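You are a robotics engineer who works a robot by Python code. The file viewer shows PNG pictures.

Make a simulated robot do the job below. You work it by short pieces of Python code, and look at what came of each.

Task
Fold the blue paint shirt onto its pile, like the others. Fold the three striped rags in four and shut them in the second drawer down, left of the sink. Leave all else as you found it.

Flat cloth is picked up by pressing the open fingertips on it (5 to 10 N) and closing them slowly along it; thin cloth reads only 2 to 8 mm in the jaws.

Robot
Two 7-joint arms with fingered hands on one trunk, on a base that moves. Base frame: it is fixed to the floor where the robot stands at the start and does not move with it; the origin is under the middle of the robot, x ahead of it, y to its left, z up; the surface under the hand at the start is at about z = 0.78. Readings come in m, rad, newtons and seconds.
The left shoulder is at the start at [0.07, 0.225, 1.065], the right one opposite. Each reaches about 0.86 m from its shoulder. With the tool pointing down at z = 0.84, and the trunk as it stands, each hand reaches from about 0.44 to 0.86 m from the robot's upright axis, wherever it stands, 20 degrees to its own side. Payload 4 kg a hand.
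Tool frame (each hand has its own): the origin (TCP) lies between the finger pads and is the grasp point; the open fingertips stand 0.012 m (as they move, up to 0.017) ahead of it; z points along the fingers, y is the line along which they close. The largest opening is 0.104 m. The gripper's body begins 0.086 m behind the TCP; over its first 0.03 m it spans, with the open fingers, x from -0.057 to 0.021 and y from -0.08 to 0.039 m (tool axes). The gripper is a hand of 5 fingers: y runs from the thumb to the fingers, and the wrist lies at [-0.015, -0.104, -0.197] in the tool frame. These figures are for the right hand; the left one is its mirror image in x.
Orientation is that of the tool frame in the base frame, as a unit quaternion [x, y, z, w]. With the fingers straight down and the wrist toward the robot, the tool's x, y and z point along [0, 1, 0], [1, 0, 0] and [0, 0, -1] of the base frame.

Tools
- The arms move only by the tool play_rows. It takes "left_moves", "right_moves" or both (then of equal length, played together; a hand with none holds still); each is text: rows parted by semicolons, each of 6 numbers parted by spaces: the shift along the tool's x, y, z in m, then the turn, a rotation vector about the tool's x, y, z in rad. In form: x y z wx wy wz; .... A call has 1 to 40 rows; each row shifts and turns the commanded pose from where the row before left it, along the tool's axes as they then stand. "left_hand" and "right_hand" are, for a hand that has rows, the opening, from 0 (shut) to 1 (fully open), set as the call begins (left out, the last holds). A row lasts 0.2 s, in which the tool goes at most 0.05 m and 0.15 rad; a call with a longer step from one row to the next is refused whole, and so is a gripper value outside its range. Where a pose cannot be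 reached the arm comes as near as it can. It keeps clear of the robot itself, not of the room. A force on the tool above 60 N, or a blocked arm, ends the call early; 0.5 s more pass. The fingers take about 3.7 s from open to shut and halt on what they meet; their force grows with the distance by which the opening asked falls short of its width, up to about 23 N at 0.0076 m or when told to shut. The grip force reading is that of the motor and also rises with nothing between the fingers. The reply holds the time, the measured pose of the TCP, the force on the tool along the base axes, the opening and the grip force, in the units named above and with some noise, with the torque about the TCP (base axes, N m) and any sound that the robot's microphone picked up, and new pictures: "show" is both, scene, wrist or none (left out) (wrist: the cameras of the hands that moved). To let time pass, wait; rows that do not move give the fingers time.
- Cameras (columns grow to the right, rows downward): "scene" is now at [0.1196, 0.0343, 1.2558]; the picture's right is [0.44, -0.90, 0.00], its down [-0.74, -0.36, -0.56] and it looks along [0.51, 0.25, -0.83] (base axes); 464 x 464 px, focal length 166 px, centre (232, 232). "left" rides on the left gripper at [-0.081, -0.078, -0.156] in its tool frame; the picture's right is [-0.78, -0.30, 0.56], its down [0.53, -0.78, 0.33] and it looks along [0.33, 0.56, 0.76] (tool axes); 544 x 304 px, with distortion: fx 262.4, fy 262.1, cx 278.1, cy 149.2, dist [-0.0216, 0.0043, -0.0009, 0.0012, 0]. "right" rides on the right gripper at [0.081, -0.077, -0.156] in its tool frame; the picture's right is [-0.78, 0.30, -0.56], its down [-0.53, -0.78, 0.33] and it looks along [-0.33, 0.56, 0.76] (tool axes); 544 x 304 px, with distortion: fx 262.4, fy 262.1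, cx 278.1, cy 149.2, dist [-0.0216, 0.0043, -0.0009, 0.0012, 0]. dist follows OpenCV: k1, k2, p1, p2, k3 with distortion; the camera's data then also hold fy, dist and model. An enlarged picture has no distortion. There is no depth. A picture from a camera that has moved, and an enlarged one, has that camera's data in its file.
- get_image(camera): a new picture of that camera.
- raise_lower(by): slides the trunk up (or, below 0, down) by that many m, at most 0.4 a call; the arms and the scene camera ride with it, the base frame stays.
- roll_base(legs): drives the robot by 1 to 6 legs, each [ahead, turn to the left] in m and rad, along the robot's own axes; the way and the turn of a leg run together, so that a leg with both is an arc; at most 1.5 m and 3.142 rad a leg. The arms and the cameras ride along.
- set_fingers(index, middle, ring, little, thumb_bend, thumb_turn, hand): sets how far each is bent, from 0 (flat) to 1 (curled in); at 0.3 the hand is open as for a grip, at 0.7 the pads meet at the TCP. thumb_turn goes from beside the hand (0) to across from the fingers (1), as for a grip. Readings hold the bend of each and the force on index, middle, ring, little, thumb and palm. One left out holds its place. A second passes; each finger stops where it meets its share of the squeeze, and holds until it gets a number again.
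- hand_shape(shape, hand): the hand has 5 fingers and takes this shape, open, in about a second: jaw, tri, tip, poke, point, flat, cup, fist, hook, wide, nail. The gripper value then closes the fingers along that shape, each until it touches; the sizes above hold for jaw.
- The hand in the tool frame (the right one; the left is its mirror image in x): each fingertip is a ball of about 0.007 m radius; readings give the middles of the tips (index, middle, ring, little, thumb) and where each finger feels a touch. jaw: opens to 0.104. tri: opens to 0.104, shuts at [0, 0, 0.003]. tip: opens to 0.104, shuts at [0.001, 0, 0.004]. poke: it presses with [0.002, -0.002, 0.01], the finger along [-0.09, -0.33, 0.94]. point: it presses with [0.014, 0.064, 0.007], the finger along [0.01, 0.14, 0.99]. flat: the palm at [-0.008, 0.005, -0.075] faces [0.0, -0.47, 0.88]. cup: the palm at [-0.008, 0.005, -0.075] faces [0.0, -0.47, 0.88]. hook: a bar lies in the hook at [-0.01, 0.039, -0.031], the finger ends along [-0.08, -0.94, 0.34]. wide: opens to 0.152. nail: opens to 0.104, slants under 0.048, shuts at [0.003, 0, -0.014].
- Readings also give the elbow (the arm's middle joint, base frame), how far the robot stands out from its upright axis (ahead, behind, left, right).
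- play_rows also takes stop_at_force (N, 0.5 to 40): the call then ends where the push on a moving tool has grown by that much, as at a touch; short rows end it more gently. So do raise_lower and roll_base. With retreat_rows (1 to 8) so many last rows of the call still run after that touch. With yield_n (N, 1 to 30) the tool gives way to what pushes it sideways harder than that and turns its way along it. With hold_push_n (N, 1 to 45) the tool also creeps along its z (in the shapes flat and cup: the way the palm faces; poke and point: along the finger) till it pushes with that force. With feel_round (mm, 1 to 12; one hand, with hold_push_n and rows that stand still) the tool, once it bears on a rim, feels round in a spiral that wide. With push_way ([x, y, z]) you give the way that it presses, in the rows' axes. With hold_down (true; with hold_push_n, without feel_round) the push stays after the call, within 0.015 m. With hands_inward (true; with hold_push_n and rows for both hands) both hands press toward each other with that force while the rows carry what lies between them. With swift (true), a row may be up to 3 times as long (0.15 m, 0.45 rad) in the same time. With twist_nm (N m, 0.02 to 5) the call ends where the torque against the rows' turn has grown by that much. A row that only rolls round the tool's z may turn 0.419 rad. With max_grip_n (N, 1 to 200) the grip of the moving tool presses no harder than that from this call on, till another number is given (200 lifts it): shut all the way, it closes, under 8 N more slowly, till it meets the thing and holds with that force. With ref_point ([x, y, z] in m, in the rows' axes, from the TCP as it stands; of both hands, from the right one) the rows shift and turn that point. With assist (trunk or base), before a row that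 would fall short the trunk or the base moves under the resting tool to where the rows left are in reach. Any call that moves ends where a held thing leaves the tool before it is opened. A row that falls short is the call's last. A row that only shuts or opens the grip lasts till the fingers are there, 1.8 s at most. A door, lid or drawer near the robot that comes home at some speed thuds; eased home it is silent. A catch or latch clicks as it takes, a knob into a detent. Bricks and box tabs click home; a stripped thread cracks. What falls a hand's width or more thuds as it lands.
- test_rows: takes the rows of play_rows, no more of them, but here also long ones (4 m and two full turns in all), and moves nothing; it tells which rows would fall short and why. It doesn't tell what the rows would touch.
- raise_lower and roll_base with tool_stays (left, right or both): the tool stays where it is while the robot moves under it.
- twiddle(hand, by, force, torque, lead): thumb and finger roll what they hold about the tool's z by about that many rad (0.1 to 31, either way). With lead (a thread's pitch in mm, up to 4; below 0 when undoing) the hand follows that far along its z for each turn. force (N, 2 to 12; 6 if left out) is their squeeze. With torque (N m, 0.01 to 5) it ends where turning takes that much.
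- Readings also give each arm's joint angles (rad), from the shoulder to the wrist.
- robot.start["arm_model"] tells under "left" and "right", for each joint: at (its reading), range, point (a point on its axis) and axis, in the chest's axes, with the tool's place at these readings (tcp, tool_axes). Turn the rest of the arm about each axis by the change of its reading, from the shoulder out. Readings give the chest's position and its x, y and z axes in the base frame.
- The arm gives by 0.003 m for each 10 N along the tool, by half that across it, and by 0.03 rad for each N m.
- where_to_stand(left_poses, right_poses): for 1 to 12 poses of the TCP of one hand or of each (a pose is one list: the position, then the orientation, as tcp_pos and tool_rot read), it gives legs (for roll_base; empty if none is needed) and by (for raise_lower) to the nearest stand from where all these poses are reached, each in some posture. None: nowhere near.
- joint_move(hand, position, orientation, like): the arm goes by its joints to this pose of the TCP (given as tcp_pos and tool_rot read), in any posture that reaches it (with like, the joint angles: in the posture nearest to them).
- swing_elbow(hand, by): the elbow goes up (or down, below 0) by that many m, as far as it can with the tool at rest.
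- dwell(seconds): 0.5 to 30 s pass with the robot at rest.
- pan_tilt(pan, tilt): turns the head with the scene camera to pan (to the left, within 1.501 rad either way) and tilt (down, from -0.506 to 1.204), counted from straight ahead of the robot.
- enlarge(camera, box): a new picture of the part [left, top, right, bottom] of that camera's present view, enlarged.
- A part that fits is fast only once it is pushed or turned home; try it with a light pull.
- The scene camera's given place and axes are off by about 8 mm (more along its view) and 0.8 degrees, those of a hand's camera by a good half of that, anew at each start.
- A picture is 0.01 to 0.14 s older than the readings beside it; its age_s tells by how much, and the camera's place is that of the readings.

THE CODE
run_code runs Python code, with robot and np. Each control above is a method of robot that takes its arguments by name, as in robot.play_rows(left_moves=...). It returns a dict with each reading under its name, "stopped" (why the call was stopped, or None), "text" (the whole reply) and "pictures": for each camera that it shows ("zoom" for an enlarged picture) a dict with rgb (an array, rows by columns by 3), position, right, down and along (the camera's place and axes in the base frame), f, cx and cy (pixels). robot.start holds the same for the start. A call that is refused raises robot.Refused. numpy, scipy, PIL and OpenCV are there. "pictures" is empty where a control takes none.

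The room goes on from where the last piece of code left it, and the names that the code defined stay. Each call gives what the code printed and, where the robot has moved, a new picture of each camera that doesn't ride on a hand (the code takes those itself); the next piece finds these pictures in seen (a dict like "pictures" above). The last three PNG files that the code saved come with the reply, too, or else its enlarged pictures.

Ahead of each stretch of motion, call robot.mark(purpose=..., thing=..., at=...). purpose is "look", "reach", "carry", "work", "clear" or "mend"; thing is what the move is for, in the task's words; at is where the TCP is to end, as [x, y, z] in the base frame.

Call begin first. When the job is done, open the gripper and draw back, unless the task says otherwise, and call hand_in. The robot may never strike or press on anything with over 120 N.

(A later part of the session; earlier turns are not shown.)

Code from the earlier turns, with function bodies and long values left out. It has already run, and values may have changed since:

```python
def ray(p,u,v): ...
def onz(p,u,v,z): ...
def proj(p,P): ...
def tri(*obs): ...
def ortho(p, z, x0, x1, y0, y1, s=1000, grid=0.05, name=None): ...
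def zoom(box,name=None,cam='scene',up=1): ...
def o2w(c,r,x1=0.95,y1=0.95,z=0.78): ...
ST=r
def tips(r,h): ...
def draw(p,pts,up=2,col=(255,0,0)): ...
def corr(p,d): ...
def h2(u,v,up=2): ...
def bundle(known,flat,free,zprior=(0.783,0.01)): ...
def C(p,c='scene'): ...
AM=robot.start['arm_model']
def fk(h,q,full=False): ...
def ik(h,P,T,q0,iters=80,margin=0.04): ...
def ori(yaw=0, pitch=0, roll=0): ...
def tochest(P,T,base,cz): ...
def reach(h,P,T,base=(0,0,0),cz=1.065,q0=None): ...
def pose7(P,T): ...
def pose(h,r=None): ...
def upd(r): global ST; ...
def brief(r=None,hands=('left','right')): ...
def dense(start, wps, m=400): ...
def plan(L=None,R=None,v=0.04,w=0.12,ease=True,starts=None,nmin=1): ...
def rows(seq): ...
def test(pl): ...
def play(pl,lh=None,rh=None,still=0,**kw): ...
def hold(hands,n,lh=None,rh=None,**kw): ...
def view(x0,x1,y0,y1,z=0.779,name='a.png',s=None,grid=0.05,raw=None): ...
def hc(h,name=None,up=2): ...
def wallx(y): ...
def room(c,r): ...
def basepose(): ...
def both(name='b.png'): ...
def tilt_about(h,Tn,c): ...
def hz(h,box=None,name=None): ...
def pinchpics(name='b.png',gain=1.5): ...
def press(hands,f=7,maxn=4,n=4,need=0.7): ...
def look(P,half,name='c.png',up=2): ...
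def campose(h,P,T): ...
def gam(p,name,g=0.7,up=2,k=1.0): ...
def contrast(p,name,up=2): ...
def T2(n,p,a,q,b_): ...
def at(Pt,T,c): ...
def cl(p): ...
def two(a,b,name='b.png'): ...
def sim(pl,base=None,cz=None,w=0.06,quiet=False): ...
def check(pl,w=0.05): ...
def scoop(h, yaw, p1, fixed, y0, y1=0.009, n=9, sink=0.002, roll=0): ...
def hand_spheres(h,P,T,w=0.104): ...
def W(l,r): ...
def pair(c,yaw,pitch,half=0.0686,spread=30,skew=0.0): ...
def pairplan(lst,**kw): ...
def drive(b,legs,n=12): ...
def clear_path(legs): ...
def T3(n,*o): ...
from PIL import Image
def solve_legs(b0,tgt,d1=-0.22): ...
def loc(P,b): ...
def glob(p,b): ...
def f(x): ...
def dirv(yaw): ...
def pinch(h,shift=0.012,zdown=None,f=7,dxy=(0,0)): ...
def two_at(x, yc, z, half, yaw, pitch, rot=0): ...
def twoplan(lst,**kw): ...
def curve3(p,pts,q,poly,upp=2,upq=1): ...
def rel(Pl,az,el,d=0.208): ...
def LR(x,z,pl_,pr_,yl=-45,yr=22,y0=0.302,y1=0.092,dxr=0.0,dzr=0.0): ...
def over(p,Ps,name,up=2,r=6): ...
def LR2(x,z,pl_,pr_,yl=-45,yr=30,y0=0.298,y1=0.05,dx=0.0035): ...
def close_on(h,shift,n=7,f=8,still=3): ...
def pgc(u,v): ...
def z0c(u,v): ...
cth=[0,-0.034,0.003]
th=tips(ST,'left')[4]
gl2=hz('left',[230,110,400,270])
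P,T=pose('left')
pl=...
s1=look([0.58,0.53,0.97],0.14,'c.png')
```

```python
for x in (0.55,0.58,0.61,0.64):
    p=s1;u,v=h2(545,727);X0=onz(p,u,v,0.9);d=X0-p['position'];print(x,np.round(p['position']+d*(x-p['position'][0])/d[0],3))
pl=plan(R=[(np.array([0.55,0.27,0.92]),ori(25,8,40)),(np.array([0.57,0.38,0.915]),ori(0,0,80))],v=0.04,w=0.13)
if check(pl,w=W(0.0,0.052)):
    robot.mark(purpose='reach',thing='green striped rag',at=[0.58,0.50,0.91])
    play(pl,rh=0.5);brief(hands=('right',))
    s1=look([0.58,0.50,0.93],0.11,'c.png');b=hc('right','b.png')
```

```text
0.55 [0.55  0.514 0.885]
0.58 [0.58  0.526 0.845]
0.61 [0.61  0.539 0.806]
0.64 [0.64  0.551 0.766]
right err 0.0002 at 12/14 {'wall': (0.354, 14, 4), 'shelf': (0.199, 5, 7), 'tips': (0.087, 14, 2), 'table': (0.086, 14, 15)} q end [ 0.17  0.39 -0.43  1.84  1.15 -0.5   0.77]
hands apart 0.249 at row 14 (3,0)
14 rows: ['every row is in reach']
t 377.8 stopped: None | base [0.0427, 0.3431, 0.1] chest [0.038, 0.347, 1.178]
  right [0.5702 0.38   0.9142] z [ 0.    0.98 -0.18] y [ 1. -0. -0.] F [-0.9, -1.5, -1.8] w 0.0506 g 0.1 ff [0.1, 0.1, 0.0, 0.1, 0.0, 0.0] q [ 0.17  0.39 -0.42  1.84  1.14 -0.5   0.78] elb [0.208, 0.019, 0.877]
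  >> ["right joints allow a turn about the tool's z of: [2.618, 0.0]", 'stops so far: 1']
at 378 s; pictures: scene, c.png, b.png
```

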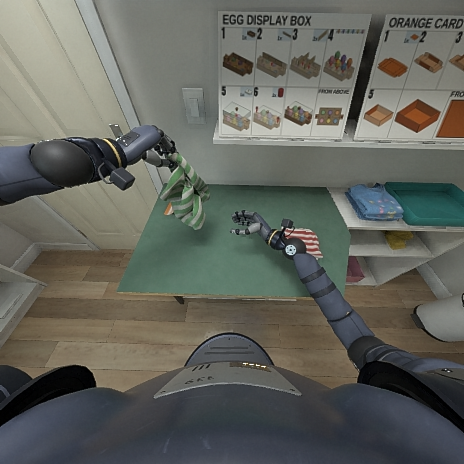

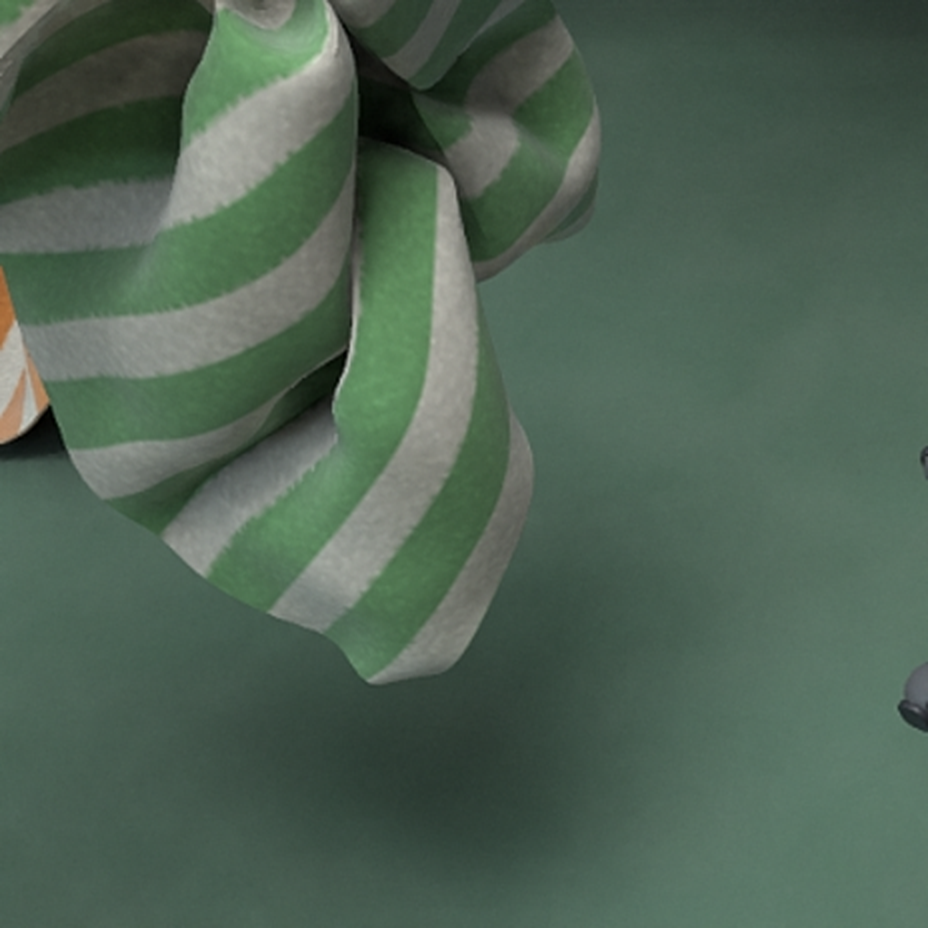

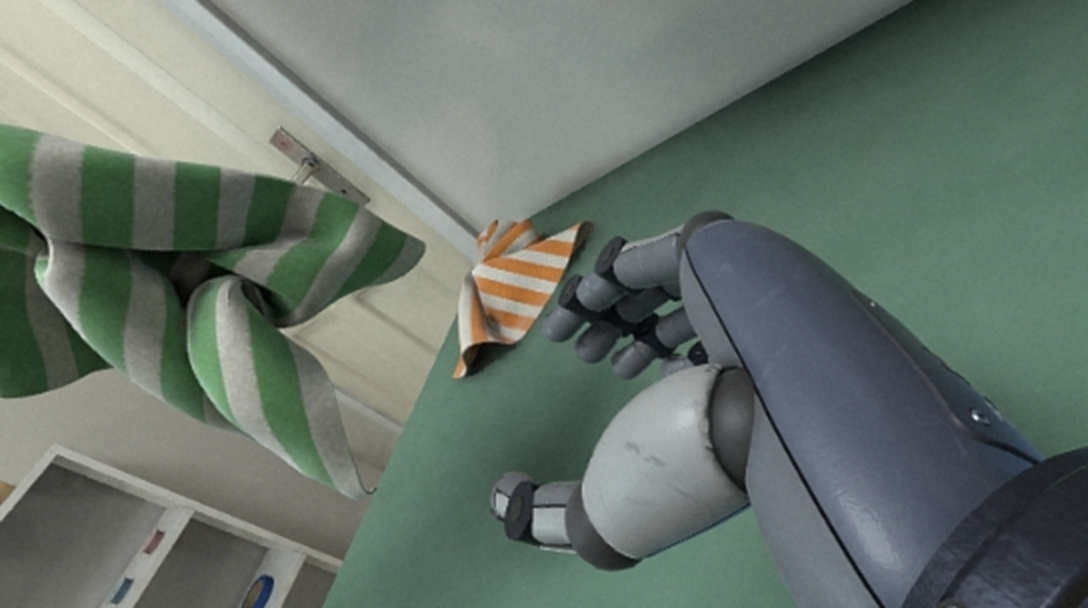

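```python
b=hz('right',[80,120,230,270]);Image.fromarray(b['rgb']).resize((1088,608),Image.LANCZOS).save('b.png')
s1=look([0.555,0.51,0.90],0.07,'c.png')
```

```text
at 378 s; pictures: b.png, c.png
```

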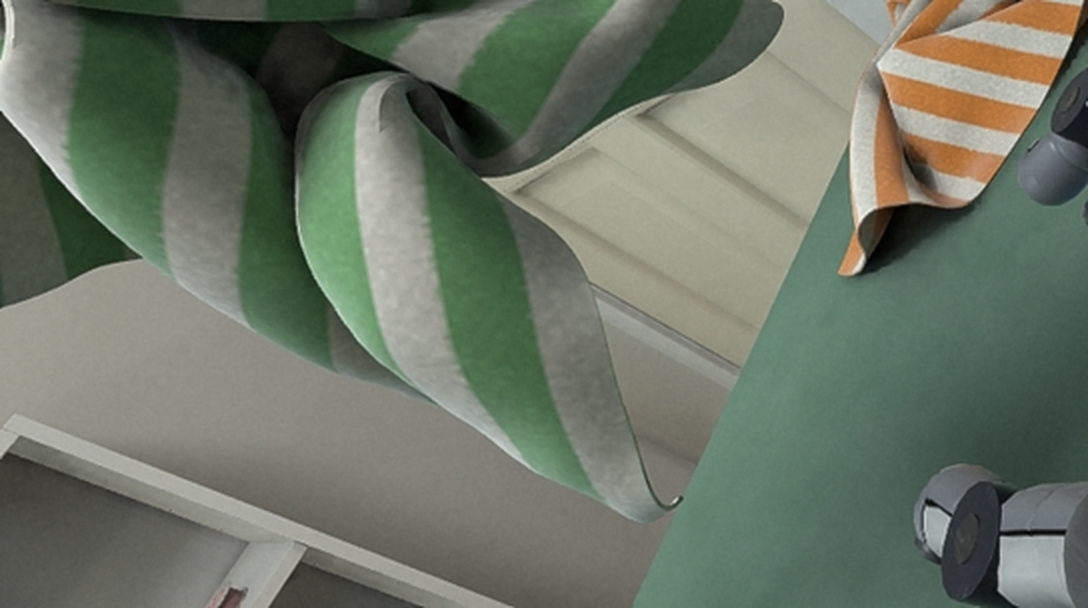

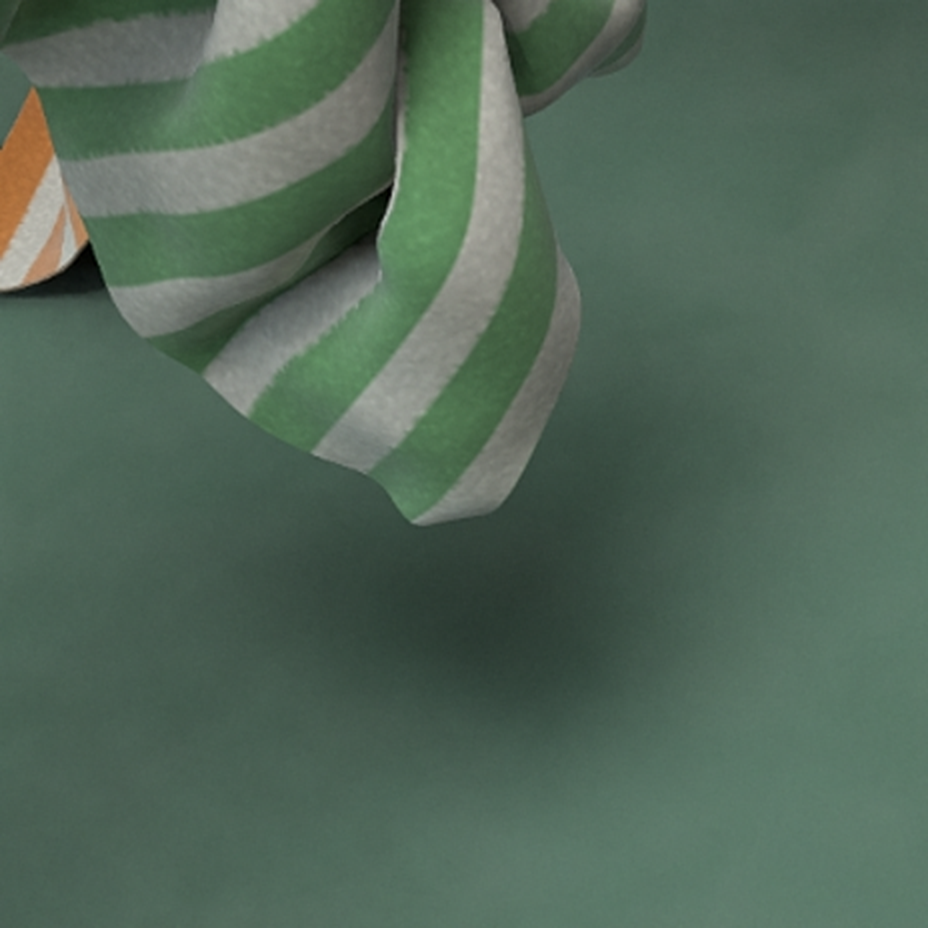

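```python
def hp(L): return [np.array(x)/2 for x in L]
print('white edge');Ew=curve3(s1,[(497,510),(530,460),(565,385),(581,310)],b,hp([(672,508),(655,495),(635,440),(612,350),(590,280),(565,240),(500,195)]))
print('w/g');E1=curve3(s1,[(420,518),(470,465),(520,385),(555,300)],b,hp([(603,503),(570,440),(545,360),(528,270),(500,195)]))
print('g/w');E2=curve3(s1,[(372,472),(430,405),(490,315),(522,210)],b,hp([(520,462),(470,390),(445,290),(425,160),(410,100)]))
print(np.round(pose('left')[0],3))
T3('tip',(b,(682,497)),(s1,(470,470)))
```

```text
white edge
(497, 510) [0.5377 0.4985 0.9094] 0.0011 [336. 254.]
(530, 460) [0.5409 0.4895 0.923 ] 0.0001 [324. 238.]
(565, 385) [0.5506 0.4813 0.9388] 0.0001 [313. 202.]
(581, 310) [0.5615 0.478  0.9522] 0.0001 [303. 164.]
w/g
(420, 518) [0.5319 0.5142 0.9172] 0.0044 [302. 252.]
(470, 465) [0.5349 0.5014 0.9271] 0.0001 [299. 247.]
(520, 385) [0.5432 0.489  0.9466] 0.0 [282. 210.]
(555, 300) [0.5546 0.4813 0.9626] 0.0001 [270. 167.]
g/w
(372, 472) [0.5316 0.5215 0.9366] 0.0064 [260. 231.]
(430, 405) [0.5354 0.5076 0.9466] 0.0001 [257. 227.]
(490, 315) [0.5433 0.4926 0.9689] 0.0 [233. 186.]
(522, 210) [0.5581 0.4862 0.9862] 0.0001 [221. 133.]
[0.58  0.541 1.14 ]
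tip [0.5452 0.5062 0.9079] [0.0029, 0.0029]
at 378 s; pictures: none, as the robot has not moved
```

```python
Tg=ori(18,0,96);G=np.array([0.5355,0.505,0.932]);cg=[0,0,0.003]
pl=plan(R=[at(G-0.06*Tg[:,2],ori(15,0,93),cg),at(G,Tg,cg)],v=0.025,w=0.1)
if check(pl,w=W(0.0,0.052)):
    play(pl,still=1);brief(hands=('right',))
    b=hz('right',[200,110,380,290],'b.png');s1=look([0.54,0.50,0.93],0.07,'c.png')
```

```text
right err 0.0003 at 2/8 {'wall': (0.354, 2, 5), 'shelf': (0.22, 3, 4), 'tips': (0.086, 0, 2), 'table': (0.055, 8, 14)} q end [ 0.3   0.13 -0.54  1.53  1.77 -0.61  0.21]
hands apart 0.180 at row 8 (3,0)
8 rows: ['every row is in reach']
t 380.0 stopped: None | base [0.0427, 0.3431, 0.1] chest [0.038, 0.3467, 1.1777]
  right [0.5355 0.5023 0.9317] z [-0.31  0.95  0.1 ] y [0.95 0.31 0.  ] F [-1.2, -4.2, -1.6] w 0.0506 g 0.1 ff [0.0, 0.0, 0.1, 0.0, 0.0, 0.1] q [ 0.32  0.17 -0.59  1.53  1.83 -0.56  0.18] elb [0.251, 0.097, 0.872]
  >> ["right joints allow a turn about the tool's z of: [2.793, -0.698]", 'stops so far: 1']
at 380 s; pictures: scene, b.png, c.png
```

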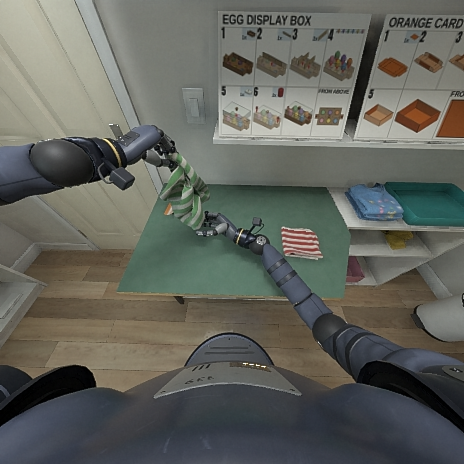

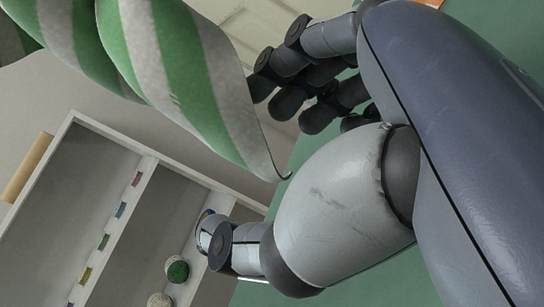

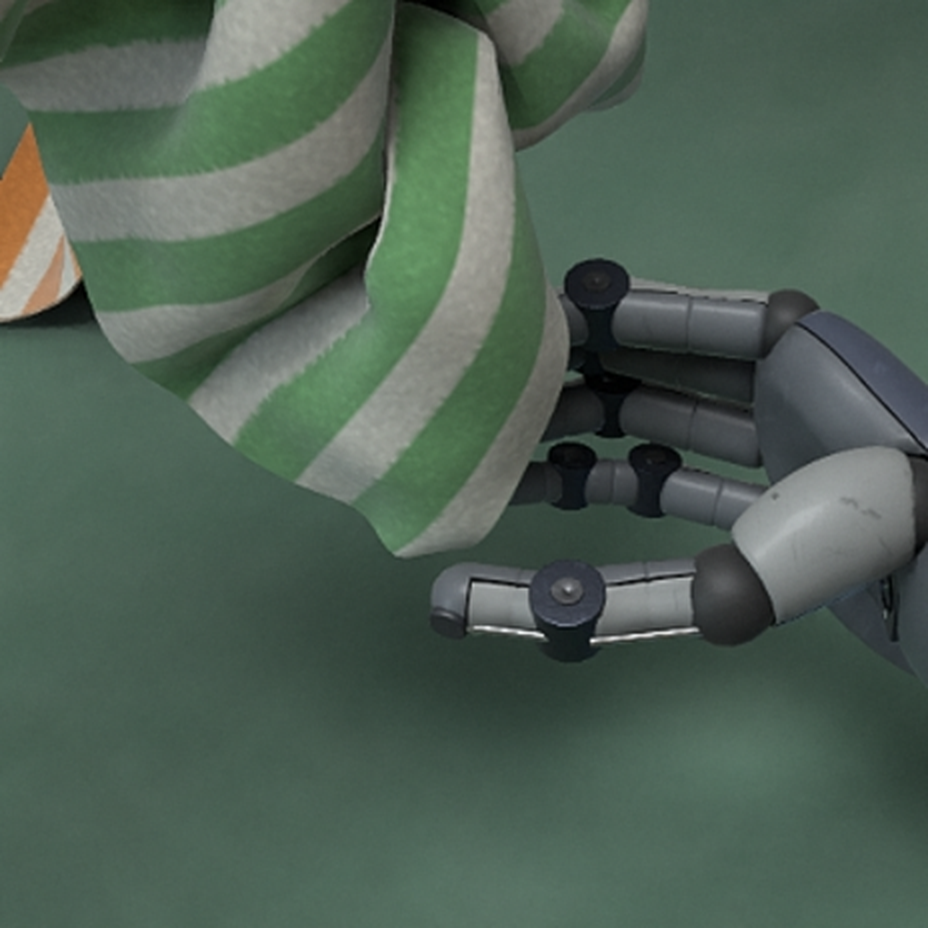

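```python
hold(['right'],10,rh=0);brief(hands=('right',));print(ST['right_fingertips'])
b=hz('right',[200,110,380,290],'b.png');s1=look([0.54,0.50,0.93],0.07,'c.png')
```

```text
t 384.7 stopped: None | base [0.0427, 0.3431, 0.1] chest [0.038, 0.347, 1.1777]
  right [0.5355 0.5023 0.9317] z [-0.31  0.95  0.1 ] y [0.95 0.31 0.  ] F [-1.2, -4.1, -1.6] w 0.0 g 22.9 ff [0.0, 0.0, 0.1, 0.0, 0.0, 0.0] q [ 0.32  0.17 -0.59  1.53  1.83 -0.56  0.18] elb [0.251, 0.096, 0.872]
  >> ["right joints allow a turn about the tool's z of: [2.793, -0.698]", 'stops so far: 1']
[[0.0072, 0.003, 0.0043], [-0.0109, 0.0043, 0.0037], [-0.0283, 0.0005, -0.0005], [-0.0433, 0.0017, -0.0125], [-0.0012, -0.0056, 0.0034]]
at 385 s; pictures: scene, b.png, c.png
```

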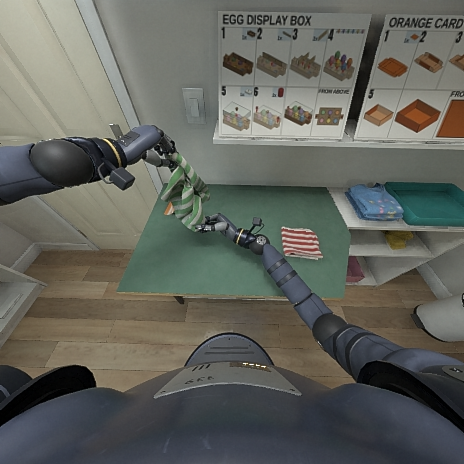

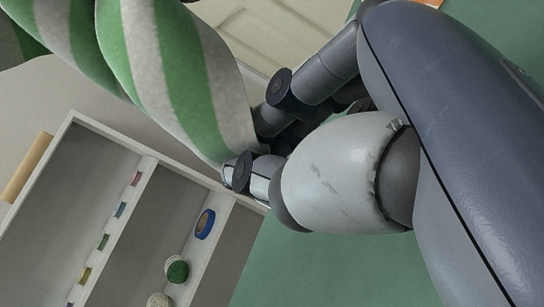

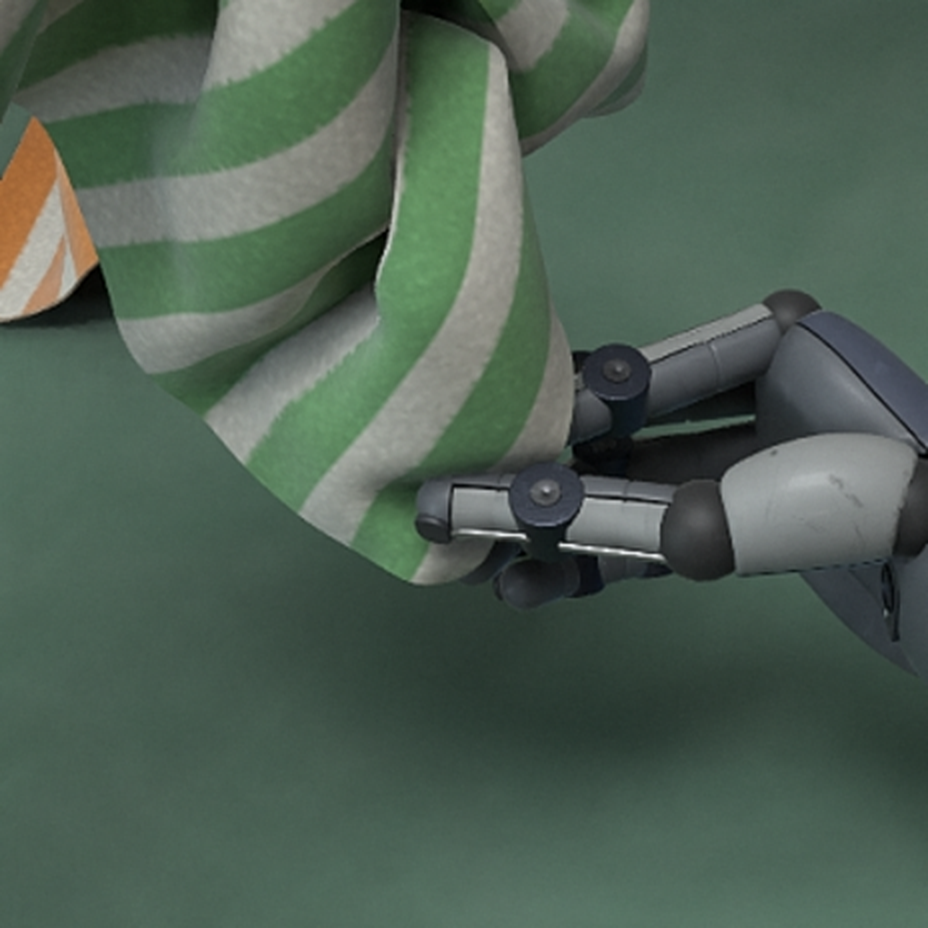

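```python
def swap(m,phi,r=0.105,dx=0):
    d=np.array([dx,-np.cos(np.radians(phi)),np.sin(np.radians(phi))])*r
    return np.array(m)-d,np.array(m)+d
w1=swap([0.56,0.50,1.04],-45,dx=-0.15);w2=swap([0.57,0.47,1.055],0,dx=-0.05);w3=swap([0.58,0.44,1.085],52)
pl=plan(L=[(w1[0],ori(-32,38)),(w2[0],ori(-40,36)),(w3[0],ori(-45,34))],R=[(w1[1],ori(18,8,70)),(w2[1],ori(20,22,40)),(w3[1],ori(22,38,12))],v=0.03,w=0.11)
print(max(np.linalg.norm(a_[0]-b_[0]) for a_,b_ in zip(pl['left'],pl['right'])))
if check(pl,w=W(0.0,0.0)):
    robot.mark(purpose='work',thing='green striped rag',at=[float(v) for v in w3[1]])
    play(pl);brief()
    s1=look([0.58,0.44,1.0],0.2,'c.png')
```

```text
0.21681194616533483
left err 0.0003 at 12/16 {'wall': (0.348, 16, 5), 'shelf': (0.151, 16, 5), 'tips': (0.205, 16, 3), 'table': (0.224, 16, 8)} q end [ 1.65  1.05 -1.89  2.    0.78 -0.11  0.74]
right err 0.0002 at 6/16 {'wall': (0.361, 11, 5), 'shelf': (0.153, 11, 5), 'tips': (0.098, 0, 2), 'table': (0.056, 0, 14)} q end [ 1.11  0.51 -0.78  2.22  0.5  -1.36  0.95]
hands apart 0.134 at row 16 (6,0)
16 rows: ['every row is in reach']
t 392.3 stopped: None | base [0.0427, 0.3431, 0.1] chest [0.0378, 0.3471, 1.1783]
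  left [0.5807 0.5048 1.0028] z [ 0.4  -0.4  -0.83] y [ 0.58 -0.58  0.56] F [0.8, 0.4, 0.9] w 0.0 g 23.0 ff [0.0, 0.0, 0.1, 0.0, 0.0, 0.0] q [ 1.62  1.05 -1.87  2.    0.81 -0.11  0.7 ] elb [0.24, 0.87, 1.182]
  right [0.5814 0.3749 1.1677] z [ 0.48  0.42 -0.77] y [0.73 0.29 0.61] F [3.9, -0.6, -1.1] w 0.0 g 22.7 ff [0.0, 0.0, 0.0, 0.1, 0.0, 0.1] q [ 1.11  0.51 -0.77  2.22  0.5  -1.36  0.95] elb [0.411, 0.006, 1.06]
  >> ["left joints allow a turn about the tool's z of: [5.236, -2.618]", "right joints allow a turn about the tool's z of: [1.745, -4.014]", 'stops so far: 1']
at 392 s; pictures: scene, c.png
```

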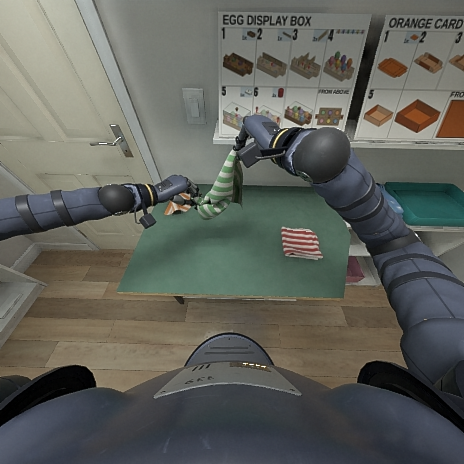

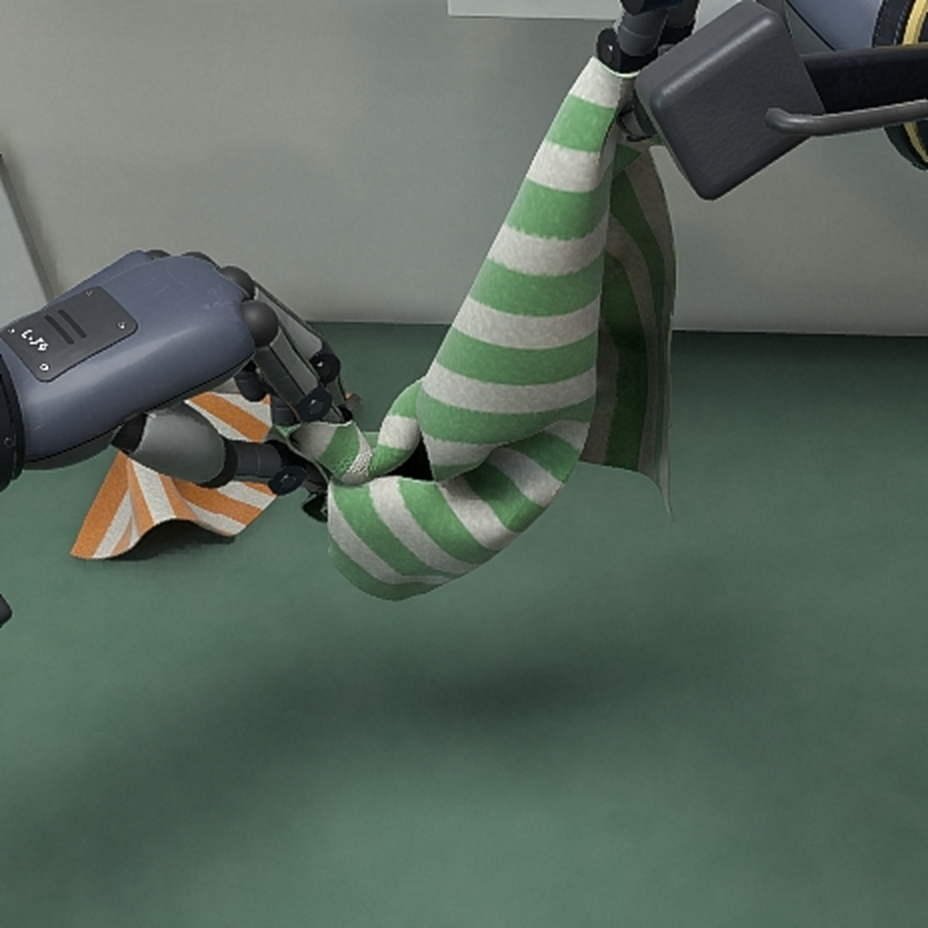

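```python
play(plan(L=[(np.array([0.58,0.495,0.95]),ori(-45,30))],v=0.025))
robot.mark(purpose='clear',thing='green striped rag',at=[0.55,0.58,0.95])
pl=plan(L=[(np.array([0.579,0.497,0.951]),ori(-45,30))],nmin=4,ease=False)
pl2=plan(L=[(np.array([0.56,0.53,0.975]),ori(-42,28)),(np.array([0.55,0.59,0.95]),ori(-25,18,-30))],v=0.03,starts={'left':pl['left'][-1]})
full={'left':pl['left']+pl2['left'][1:]}
if check(full,w=W(0.052,0)):
    play(full,lh=0.5,still=5);brief()
    s1=look([0.58,0.40,0.97],0.22,'c.png');a=hc('left','a.png')
```

```text
left err 0.0003 at 8/12 {'wall': (0.339, 0, 5), 'shelf': (0.158, 0, 5), 'tips': (0.14, 0, 3), 'table': (0.177, 0, 8)} q end [ 2.03  1.03 -2.53  1.81  0.31  0.33  1.76]
hands apart 0.151 at row 0 (6,3)
12 rows: ['every row is in reach']
t 398.3 stopped: None | base [0.0427, 0.3431, 0.1] chest [0.038, 0.3469, 1.1775]
  left [0.5502 0.5905 0.9502] z [ 0.03 -0.57 -0.82] y [ 0.86 -0.41  0.31] F [0.2, -0.5, 1.0] w 0.0516 g 0.0 ff [0.0, 0.0, 0.1, 0.1, 0.1, 0.0] q [ 2.05  1.01 -2.56  1.8   0.37  0.35  1.7 ] elb [0.23, 0.867, 1.248]
  right [0.5815 0.3751 1.1673] z [ 0.48  0.42 -0.77] y [0.73 0.29 0.61] F [1.1, -1.4, 0.9] w 0.0 g 23.1 ff [0.0, 0.1, 0.0, 0.0, 0.0, 0.1] q [ 1.11  0.51 -0.77  2.22  0.5  -1.36  0.95] elb [0.412, 0.006, 1.06]
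  >> ["left joints allow a turn about the tool's z of: [5.76, -0.175]", 'stops so far: 1']
at 399 s; pictures: scene, c.png, a.png
```

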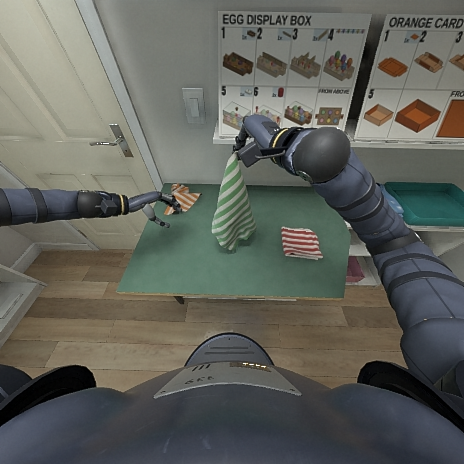

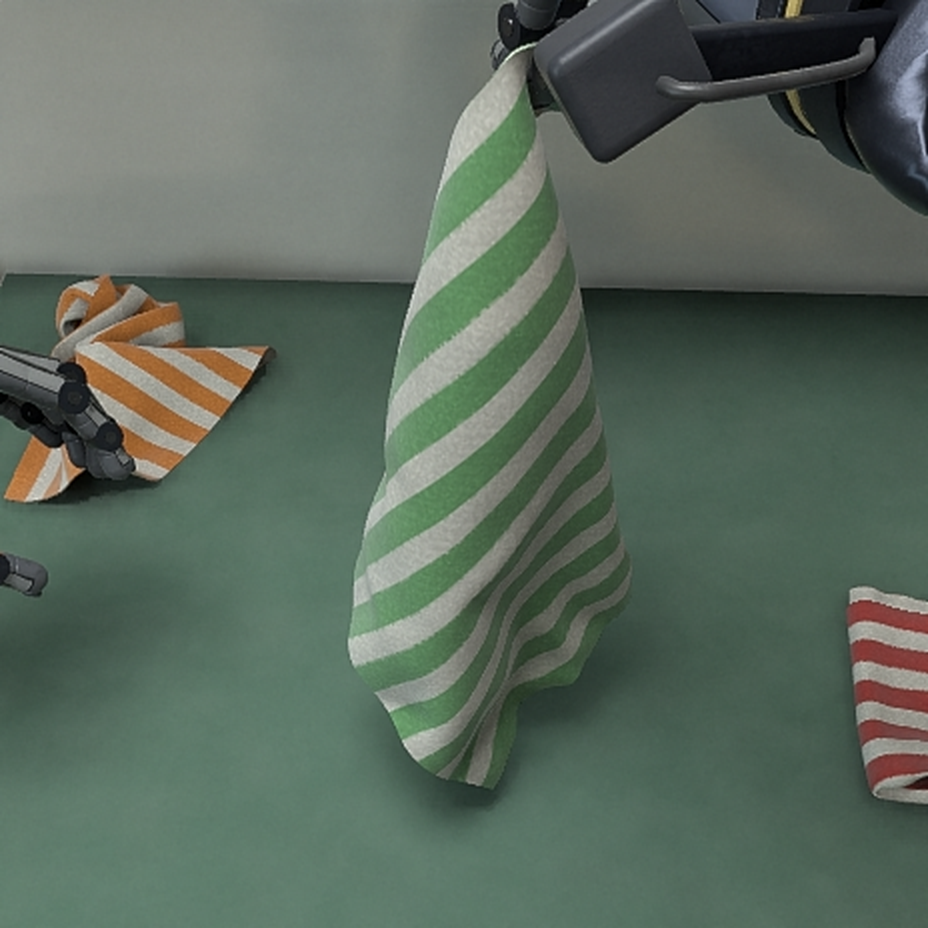

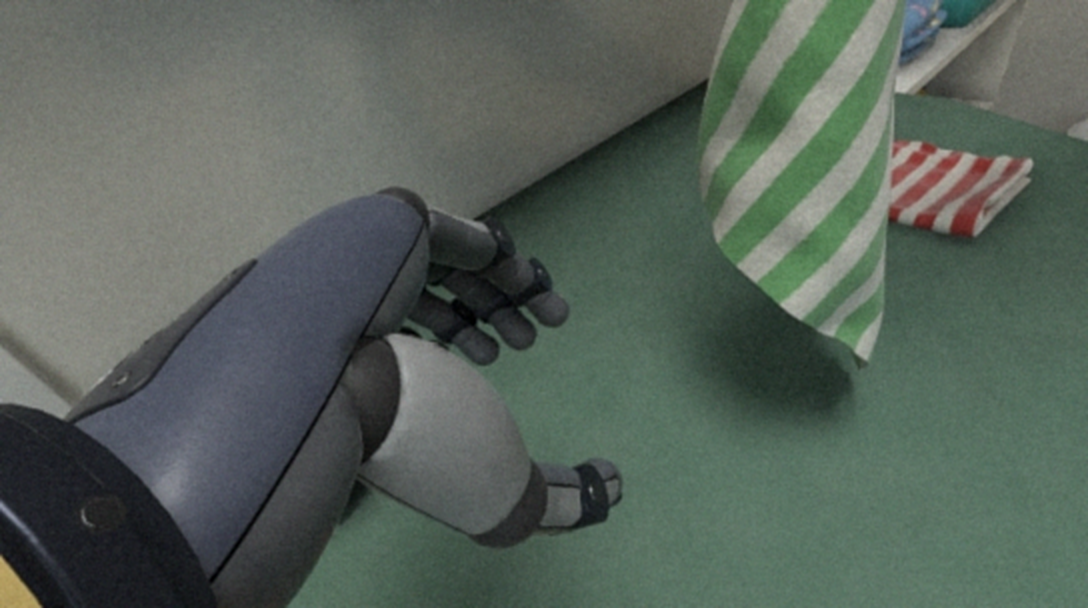

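```python
for tgt in ([0.60,0.30,1.19,-55,25,12],[0.62,0.33,1.19,-55,20,12],[0.62,0.25,1.19,-60,15,12],[0.62,0.33,1.19,-55,5,20]):
    pl=plan(R=[(np.array(tgt[:3]),ori(*tgt[3:]))],v=0.03,w=0.1)
    print(tgt);check(pl,w=W(0.052,0))
```

```text
[0.6, 0.3, 1.19, -55, 25, 12]
right err 0.0003 at 8/15 {'wall': (0.365, 0, 5), 'shelf': (0.157, 0, 5), 'tips': (0.37, 0, 3), 'table': (0.23, 0, 13)} q end [ 2.26  0.18 -1.92  1.7   1.32 -1.97  2.31]
hands apart 0.238 at row 9 (12,12)
15 rows: ['every row is in reach']
[0.62, 0.33, 1.19, -55, 20, 12]
right err 0.0003 at 10/16 {'wall': (0.343, 16, 4), 'shelf': (0.135, 16, 4), 'tips': (0.37, 0, 3), 'table': (0.23, 0, 13)} q end [ 2.17  0.13 -1.84  1.53  1.29 -1.97  2.24]
hands apart 0.236 at row 9 (12,12)
16 rows: ['every row is in reach']
[0.62, 0.25, 1.19, -60, 15, 12]
right err 0.0003 at 7/17 {'wall': (0.347, 17, 4), 'shelf': (0.139, 17, 4), 'tips': (0.37, 0, 3), 'table': (0.23, 0, 13)} q end [ 2.19  0.35 -1.84  1.66  1.32 -1.97  2.24]
hands apart 0.246 at row 0 (4,0)
17 rows: ['every row is in reach']
[0.62, 0.33, 1.19, -55, 5, 20]
right err 0.0003 at 8/16 {'wall': (0.341, 16, 4), 'shelf': (0.133, 16, 4), 'tips': (0.37, 0, 3), 'table': (0.23, 0, 13)} q end [ 2.01  0.3  -1.56  1.61  1.21 -1.97  2.29]
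hands apart 0.246 at row 0 (4,0)
16 rows: ['every row is in reach']
at 402 s; pictures: scene
```

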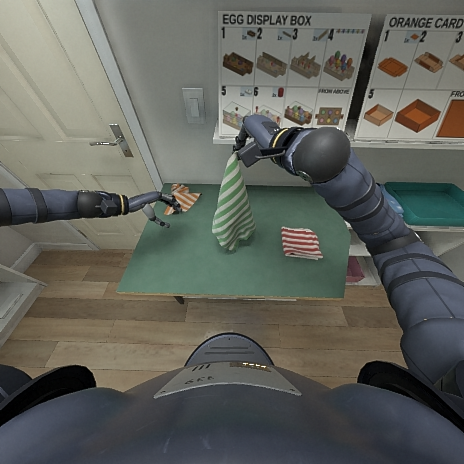

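```python
pl=plan(R=[(np.array([0.595,0.36,1.195]),ori(-5,30,12)),(np.array([0.615,0.335,1.195]),ori(-55,20,12))],v=0.03,w=0.085)
if check(pl,w=W(0.052,0)):
    robot.mark(purpose='work',thing='green striped rag',at=[0.615,0.335,1.195])
    play(pl,still=6);brief()
    s1=look([0.60,0.34,0.97],0.2,'c.png');a=hc('left','a.png');b=hc('right','b.png')
```

```text
right err 0.0003 at 7/18 {'wall': (0.347, 17, 4), 'shelf': (0.139, 17, 4), 'tips': (0.37, 0, 3), 'table': (0.23, 0, 13)} q end [ 2.19  0.11 -1.84  1.53  1.32 -1.97  2.24]
hands apart 0.244 at row 11 (12,12)
18 rows: ['every row is in reach']
t 409.6 stopped: None | base [0.0427, 0.3431, 0.1] chest [0.038, 0.347, 1.1782]
  left [0.5503 0.5904 0.9502] z [ 0.03 -0.57 -0.82] y [ 0.86 -0.41  0.31] F [0.8, -0.4, 1.9] w 0.0516 g 0.0 ff [0.1, 0.1, 0.1, 0.0, 0.0, 0.1] q [ 2.05  1.01 -2.57  1.8   0.38  0.35  1.7 ] elb [0.231, 0.866, 1.248]
  right [0.6148 0.3351 1.1955] z [ 0.36 -0.15 -0.92] y [ 0.54 -0.77  0.34] F [0.4, 1.4, 0.4] w 0.0 g 22.9 ff [0.1, 0.0, 0.1, 0.0, 0.0, 0.0] q [ 2.15  0.13 -1.78  1.53  1.26 -2.01  2.23] elb [0.408, 0.133, 1.355]
  >> ["right joints allow a turn about the tool's z of: [1.222, -4.189]", 'stops so far: 1']
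at 410 s; pictures: scene, c.png, a.png, b.png
```

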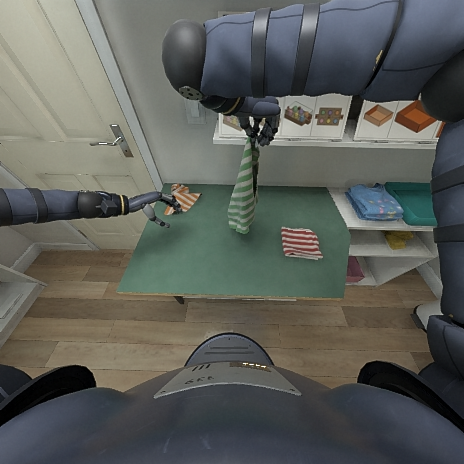

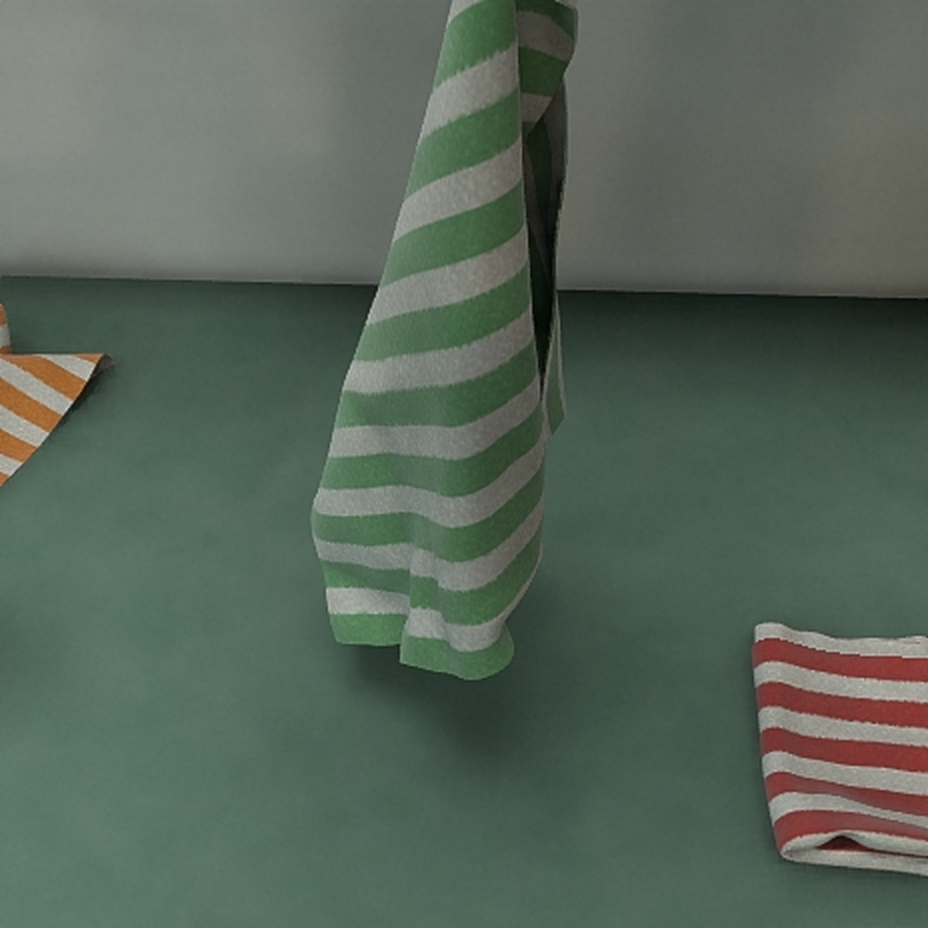

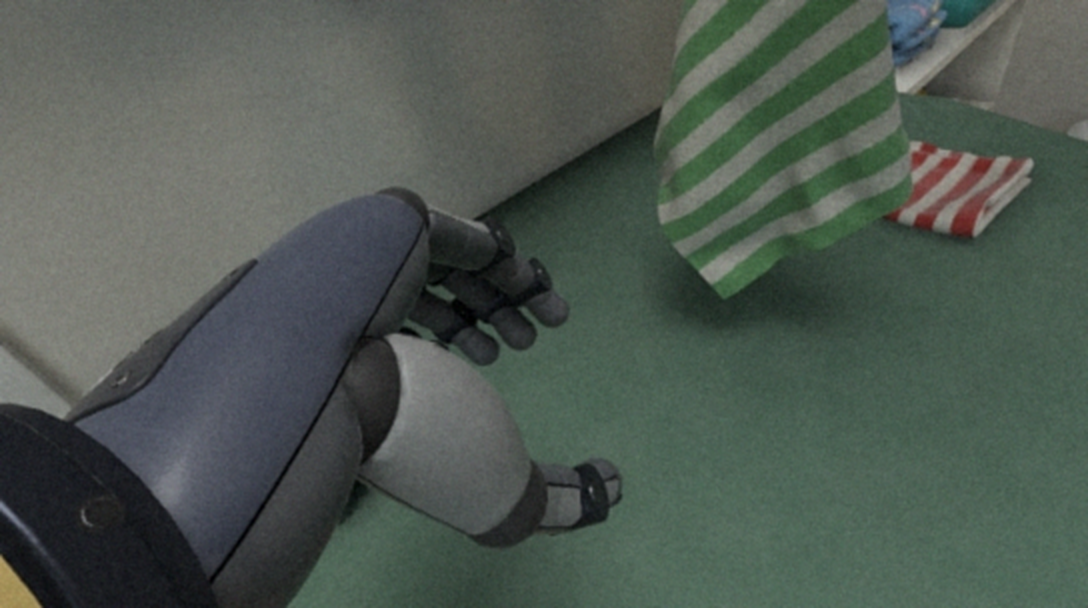

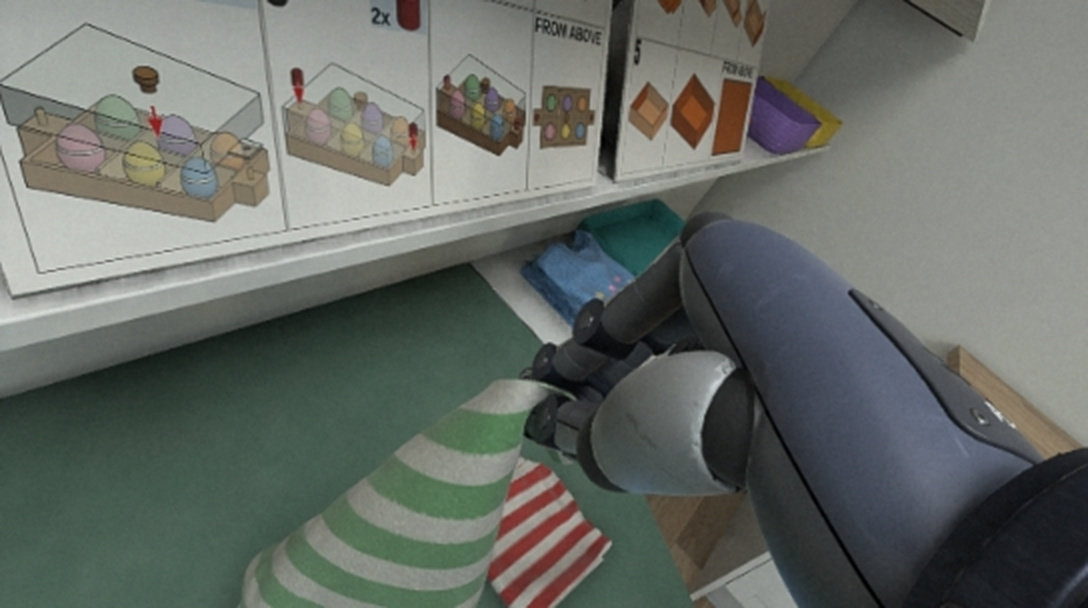

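```python
s1=look([0.62,0.32,0.98],0.13,'c.png')
Pr=pose('right')[0]
import itertools
def lpose(W1,th,tilt=90):
    # left hand, thumb outside a flap whose outward normal has azimuth th
    return (np.array(W1),ori(th-180,0,-tilt))
for th in (100,120,140,160):
    for c in ([0.56,0.36],[0.52,0.40]):
        W1=np.r_[np.array(c)+0.055*dirv(th)[:2],0.93]
        Pl,Tl=lpose(W1,th)
        q=np.array(ST['left_joint angles']);best=None
        for q0 in (q,AM['left']['at'],[0.3,0.6,-0.5,1.6,1.5,-0.6,0.2],[0.8,0.8,-0.6,1.4,1.7,-1.2,-0.3]):
            qq,e=reach('left',Pl,Tl,basepose(),1.178,q0)
            if best is None or e<best[1]-1e-3: best=(qq,e)
        qr,er=reach('right',np.r_[c,1.195],ori(th-3,8,12),basepose(),1.178,[1.1,0.8,-0.7,1.8,1.5,-1.2,-0.5])
        print(th,c,'L %.3f'%best[1],np.round(best[0],2),'R %.3f'%er,np.round(qr,2))
```

```text
100 [0.56, 0.36] L 0.049 [ 1.24  0.04 -1.94  0.33  0.    1.97  2.64] R 0.000 [ 1.53  0.33 -0.81  1.22  1.92 -1.74 -0.48]
100 [0.52, 0.4] L 0.023 [ 1.25  0.16 -1.98  0.5  -0.    1.97  2.59] R 0.000 [ 1.51  0.29 -0.81  1.37  1.9  -1.66 -0.34]
120 [0.56, 0.36] L 0.000 [ 1.34  0.15 -2.38  0.6   0.53  1.7   2.5 ] R 0.000 [ 1.61  0.19 -0.86  0.93  2.02 -1.96 -0.83]
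120 [0.52, 0.4] L 0.000 [ 1.44  0.33 -2.41  0.93  0.48  1.6   2.38] R 0.000 [ 1.57  0.17 -0.85  1.11  2.03 -1.86 -0.68]
140 [0.56, 0.36] L 0.000 [ 1.48  0.42 -2.38  1.22  0.71  1.18  2.24] R 0.006 [ 1.98  0.11 -1.86  0.68  2.82 -1.97 -1.44]
140 [0.52, 0.4] L 0.000 [ 1.51  0.57 -2.4   1.39  0.64  1.17  2.18] R 0.000 [ 1.78  0.1  -1.26  0.84  2.39 -1.97 -1.12]
160 [0.56, 0.36] L 0.000 [ 1.37  0.66 -2.15  1.61  0.91  0.73  1.9 ] R 0.048 [ 2.05  0.11 -1.95  0.86  2.82 -1.97 -1.71]
160 [0.52, 0.4] L 0.000 [ 1.41  0.79 -2.23  1.74  0.88  0.77  1.85] R 0.028 [ 2.02  0.04 -1.85  0.85  2.82 -1.97 -1.59]
at 413 s; pictures: c.png
```

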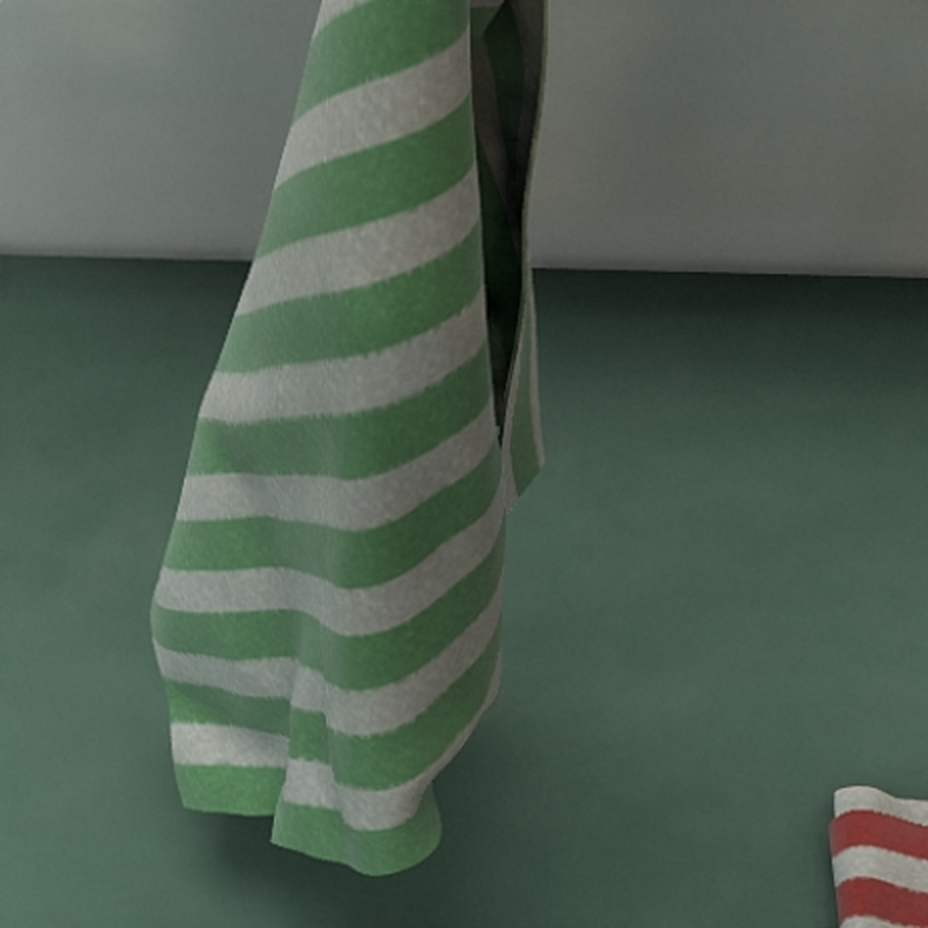

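```python
pl=plan(R=[(np.array([0.60,0.31,1.195]),ori(5,26,12)),(np.array([0.585,0.28,1.19]),ori(70,20,12)),(np.array([0.585,0.30,1.135]),ori(75,20,12)),(np.array([0.575,0.42,1.085]),ori(75,20,12))],
        L=[(np.array([0.55,0.60,0.945]),ori(-22,16,-36)),(np.array([0.55,0.62,0.93]),ori(-15,10,-50)),(np.array([0.55,0.625,0.92]),ori(-12,8,-55)),(np.array([0.55,0.63,0.90]),ori(-8,5,-62))],v=0.025,w=0.1)
if check(pl,w=W(0.052,0)):
    robot.mark(purpose='work',thing='green striped rag',at=[0.575,0.42,1.085])
    play(pl,still=3);brief()
    s1=look([0.58,0.41,0.92],0.2,'c.png');a=hc('left','a.png')
```

```text
left err 0.0003 at 28/31 {'wall': (0.343, 16, 5), 'shelf': (0.212, 0, 4), 'tips': (0.084, 31, 2), 'table': (0.094, 31, 5)} q end [ 1.68  1.02 -2.45  1.49  0.59  0.73  1.95]
right err 0.0003 at 19/31 {'wall': (0.326, 25, 7), 'shelf': (0.118, 25, 7), 'tips': (0.289, 31, 3), 'table': (0.323, 31, 8)} q end [ 1.72  0.61 -1.63  1.6   2.26 -0.71 -0.46]
hands apart 0.245 at row 31 (0,0)
31 rows: ['every row is in reach']
t 419.8 stopped: None | base [0.0427, 0.3431, 0.1] chest [0.038, 0.347, 1.1773]
  left [0.5504 0.6294 0.9   ] z [-0.08 -0.88 -0.47] y [ 0.99 -0.13  0.09] F [2.2, 0.1, 1.0] w 0.0516 g 0.1 ff [0.0, 0.0, 0.0, 0.0, 0.0, 0.1] q [ 1.47  1.11 -2.1   1.5   0.28  0.66  2.16] elb [0.218, 0.8801, 1.151]
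  right [0.5745 0.4198 1.0844] z [-0.11  0.38 -0.92] y [0.25 0.91 0.34] F [-1.3, -0.7, 0.3] w 0.0 g 23.2 ff [0.0, 0.1, 0.0, 0.0, 0.0, 0.0] q [ 1.7   0.61 -1.61  1.6   2.23 -0.71 -0.44] elb [0.423, -0.017, 1.214]
  >> ["left joints allow a turn about the tool's z of: [1.396, -0.524]", "right joints allow a turn about the tool's z of: [3.665, -1.745]", 'stops so far: 1']
at 420 s; pictures: scene, c.png, a.png
```

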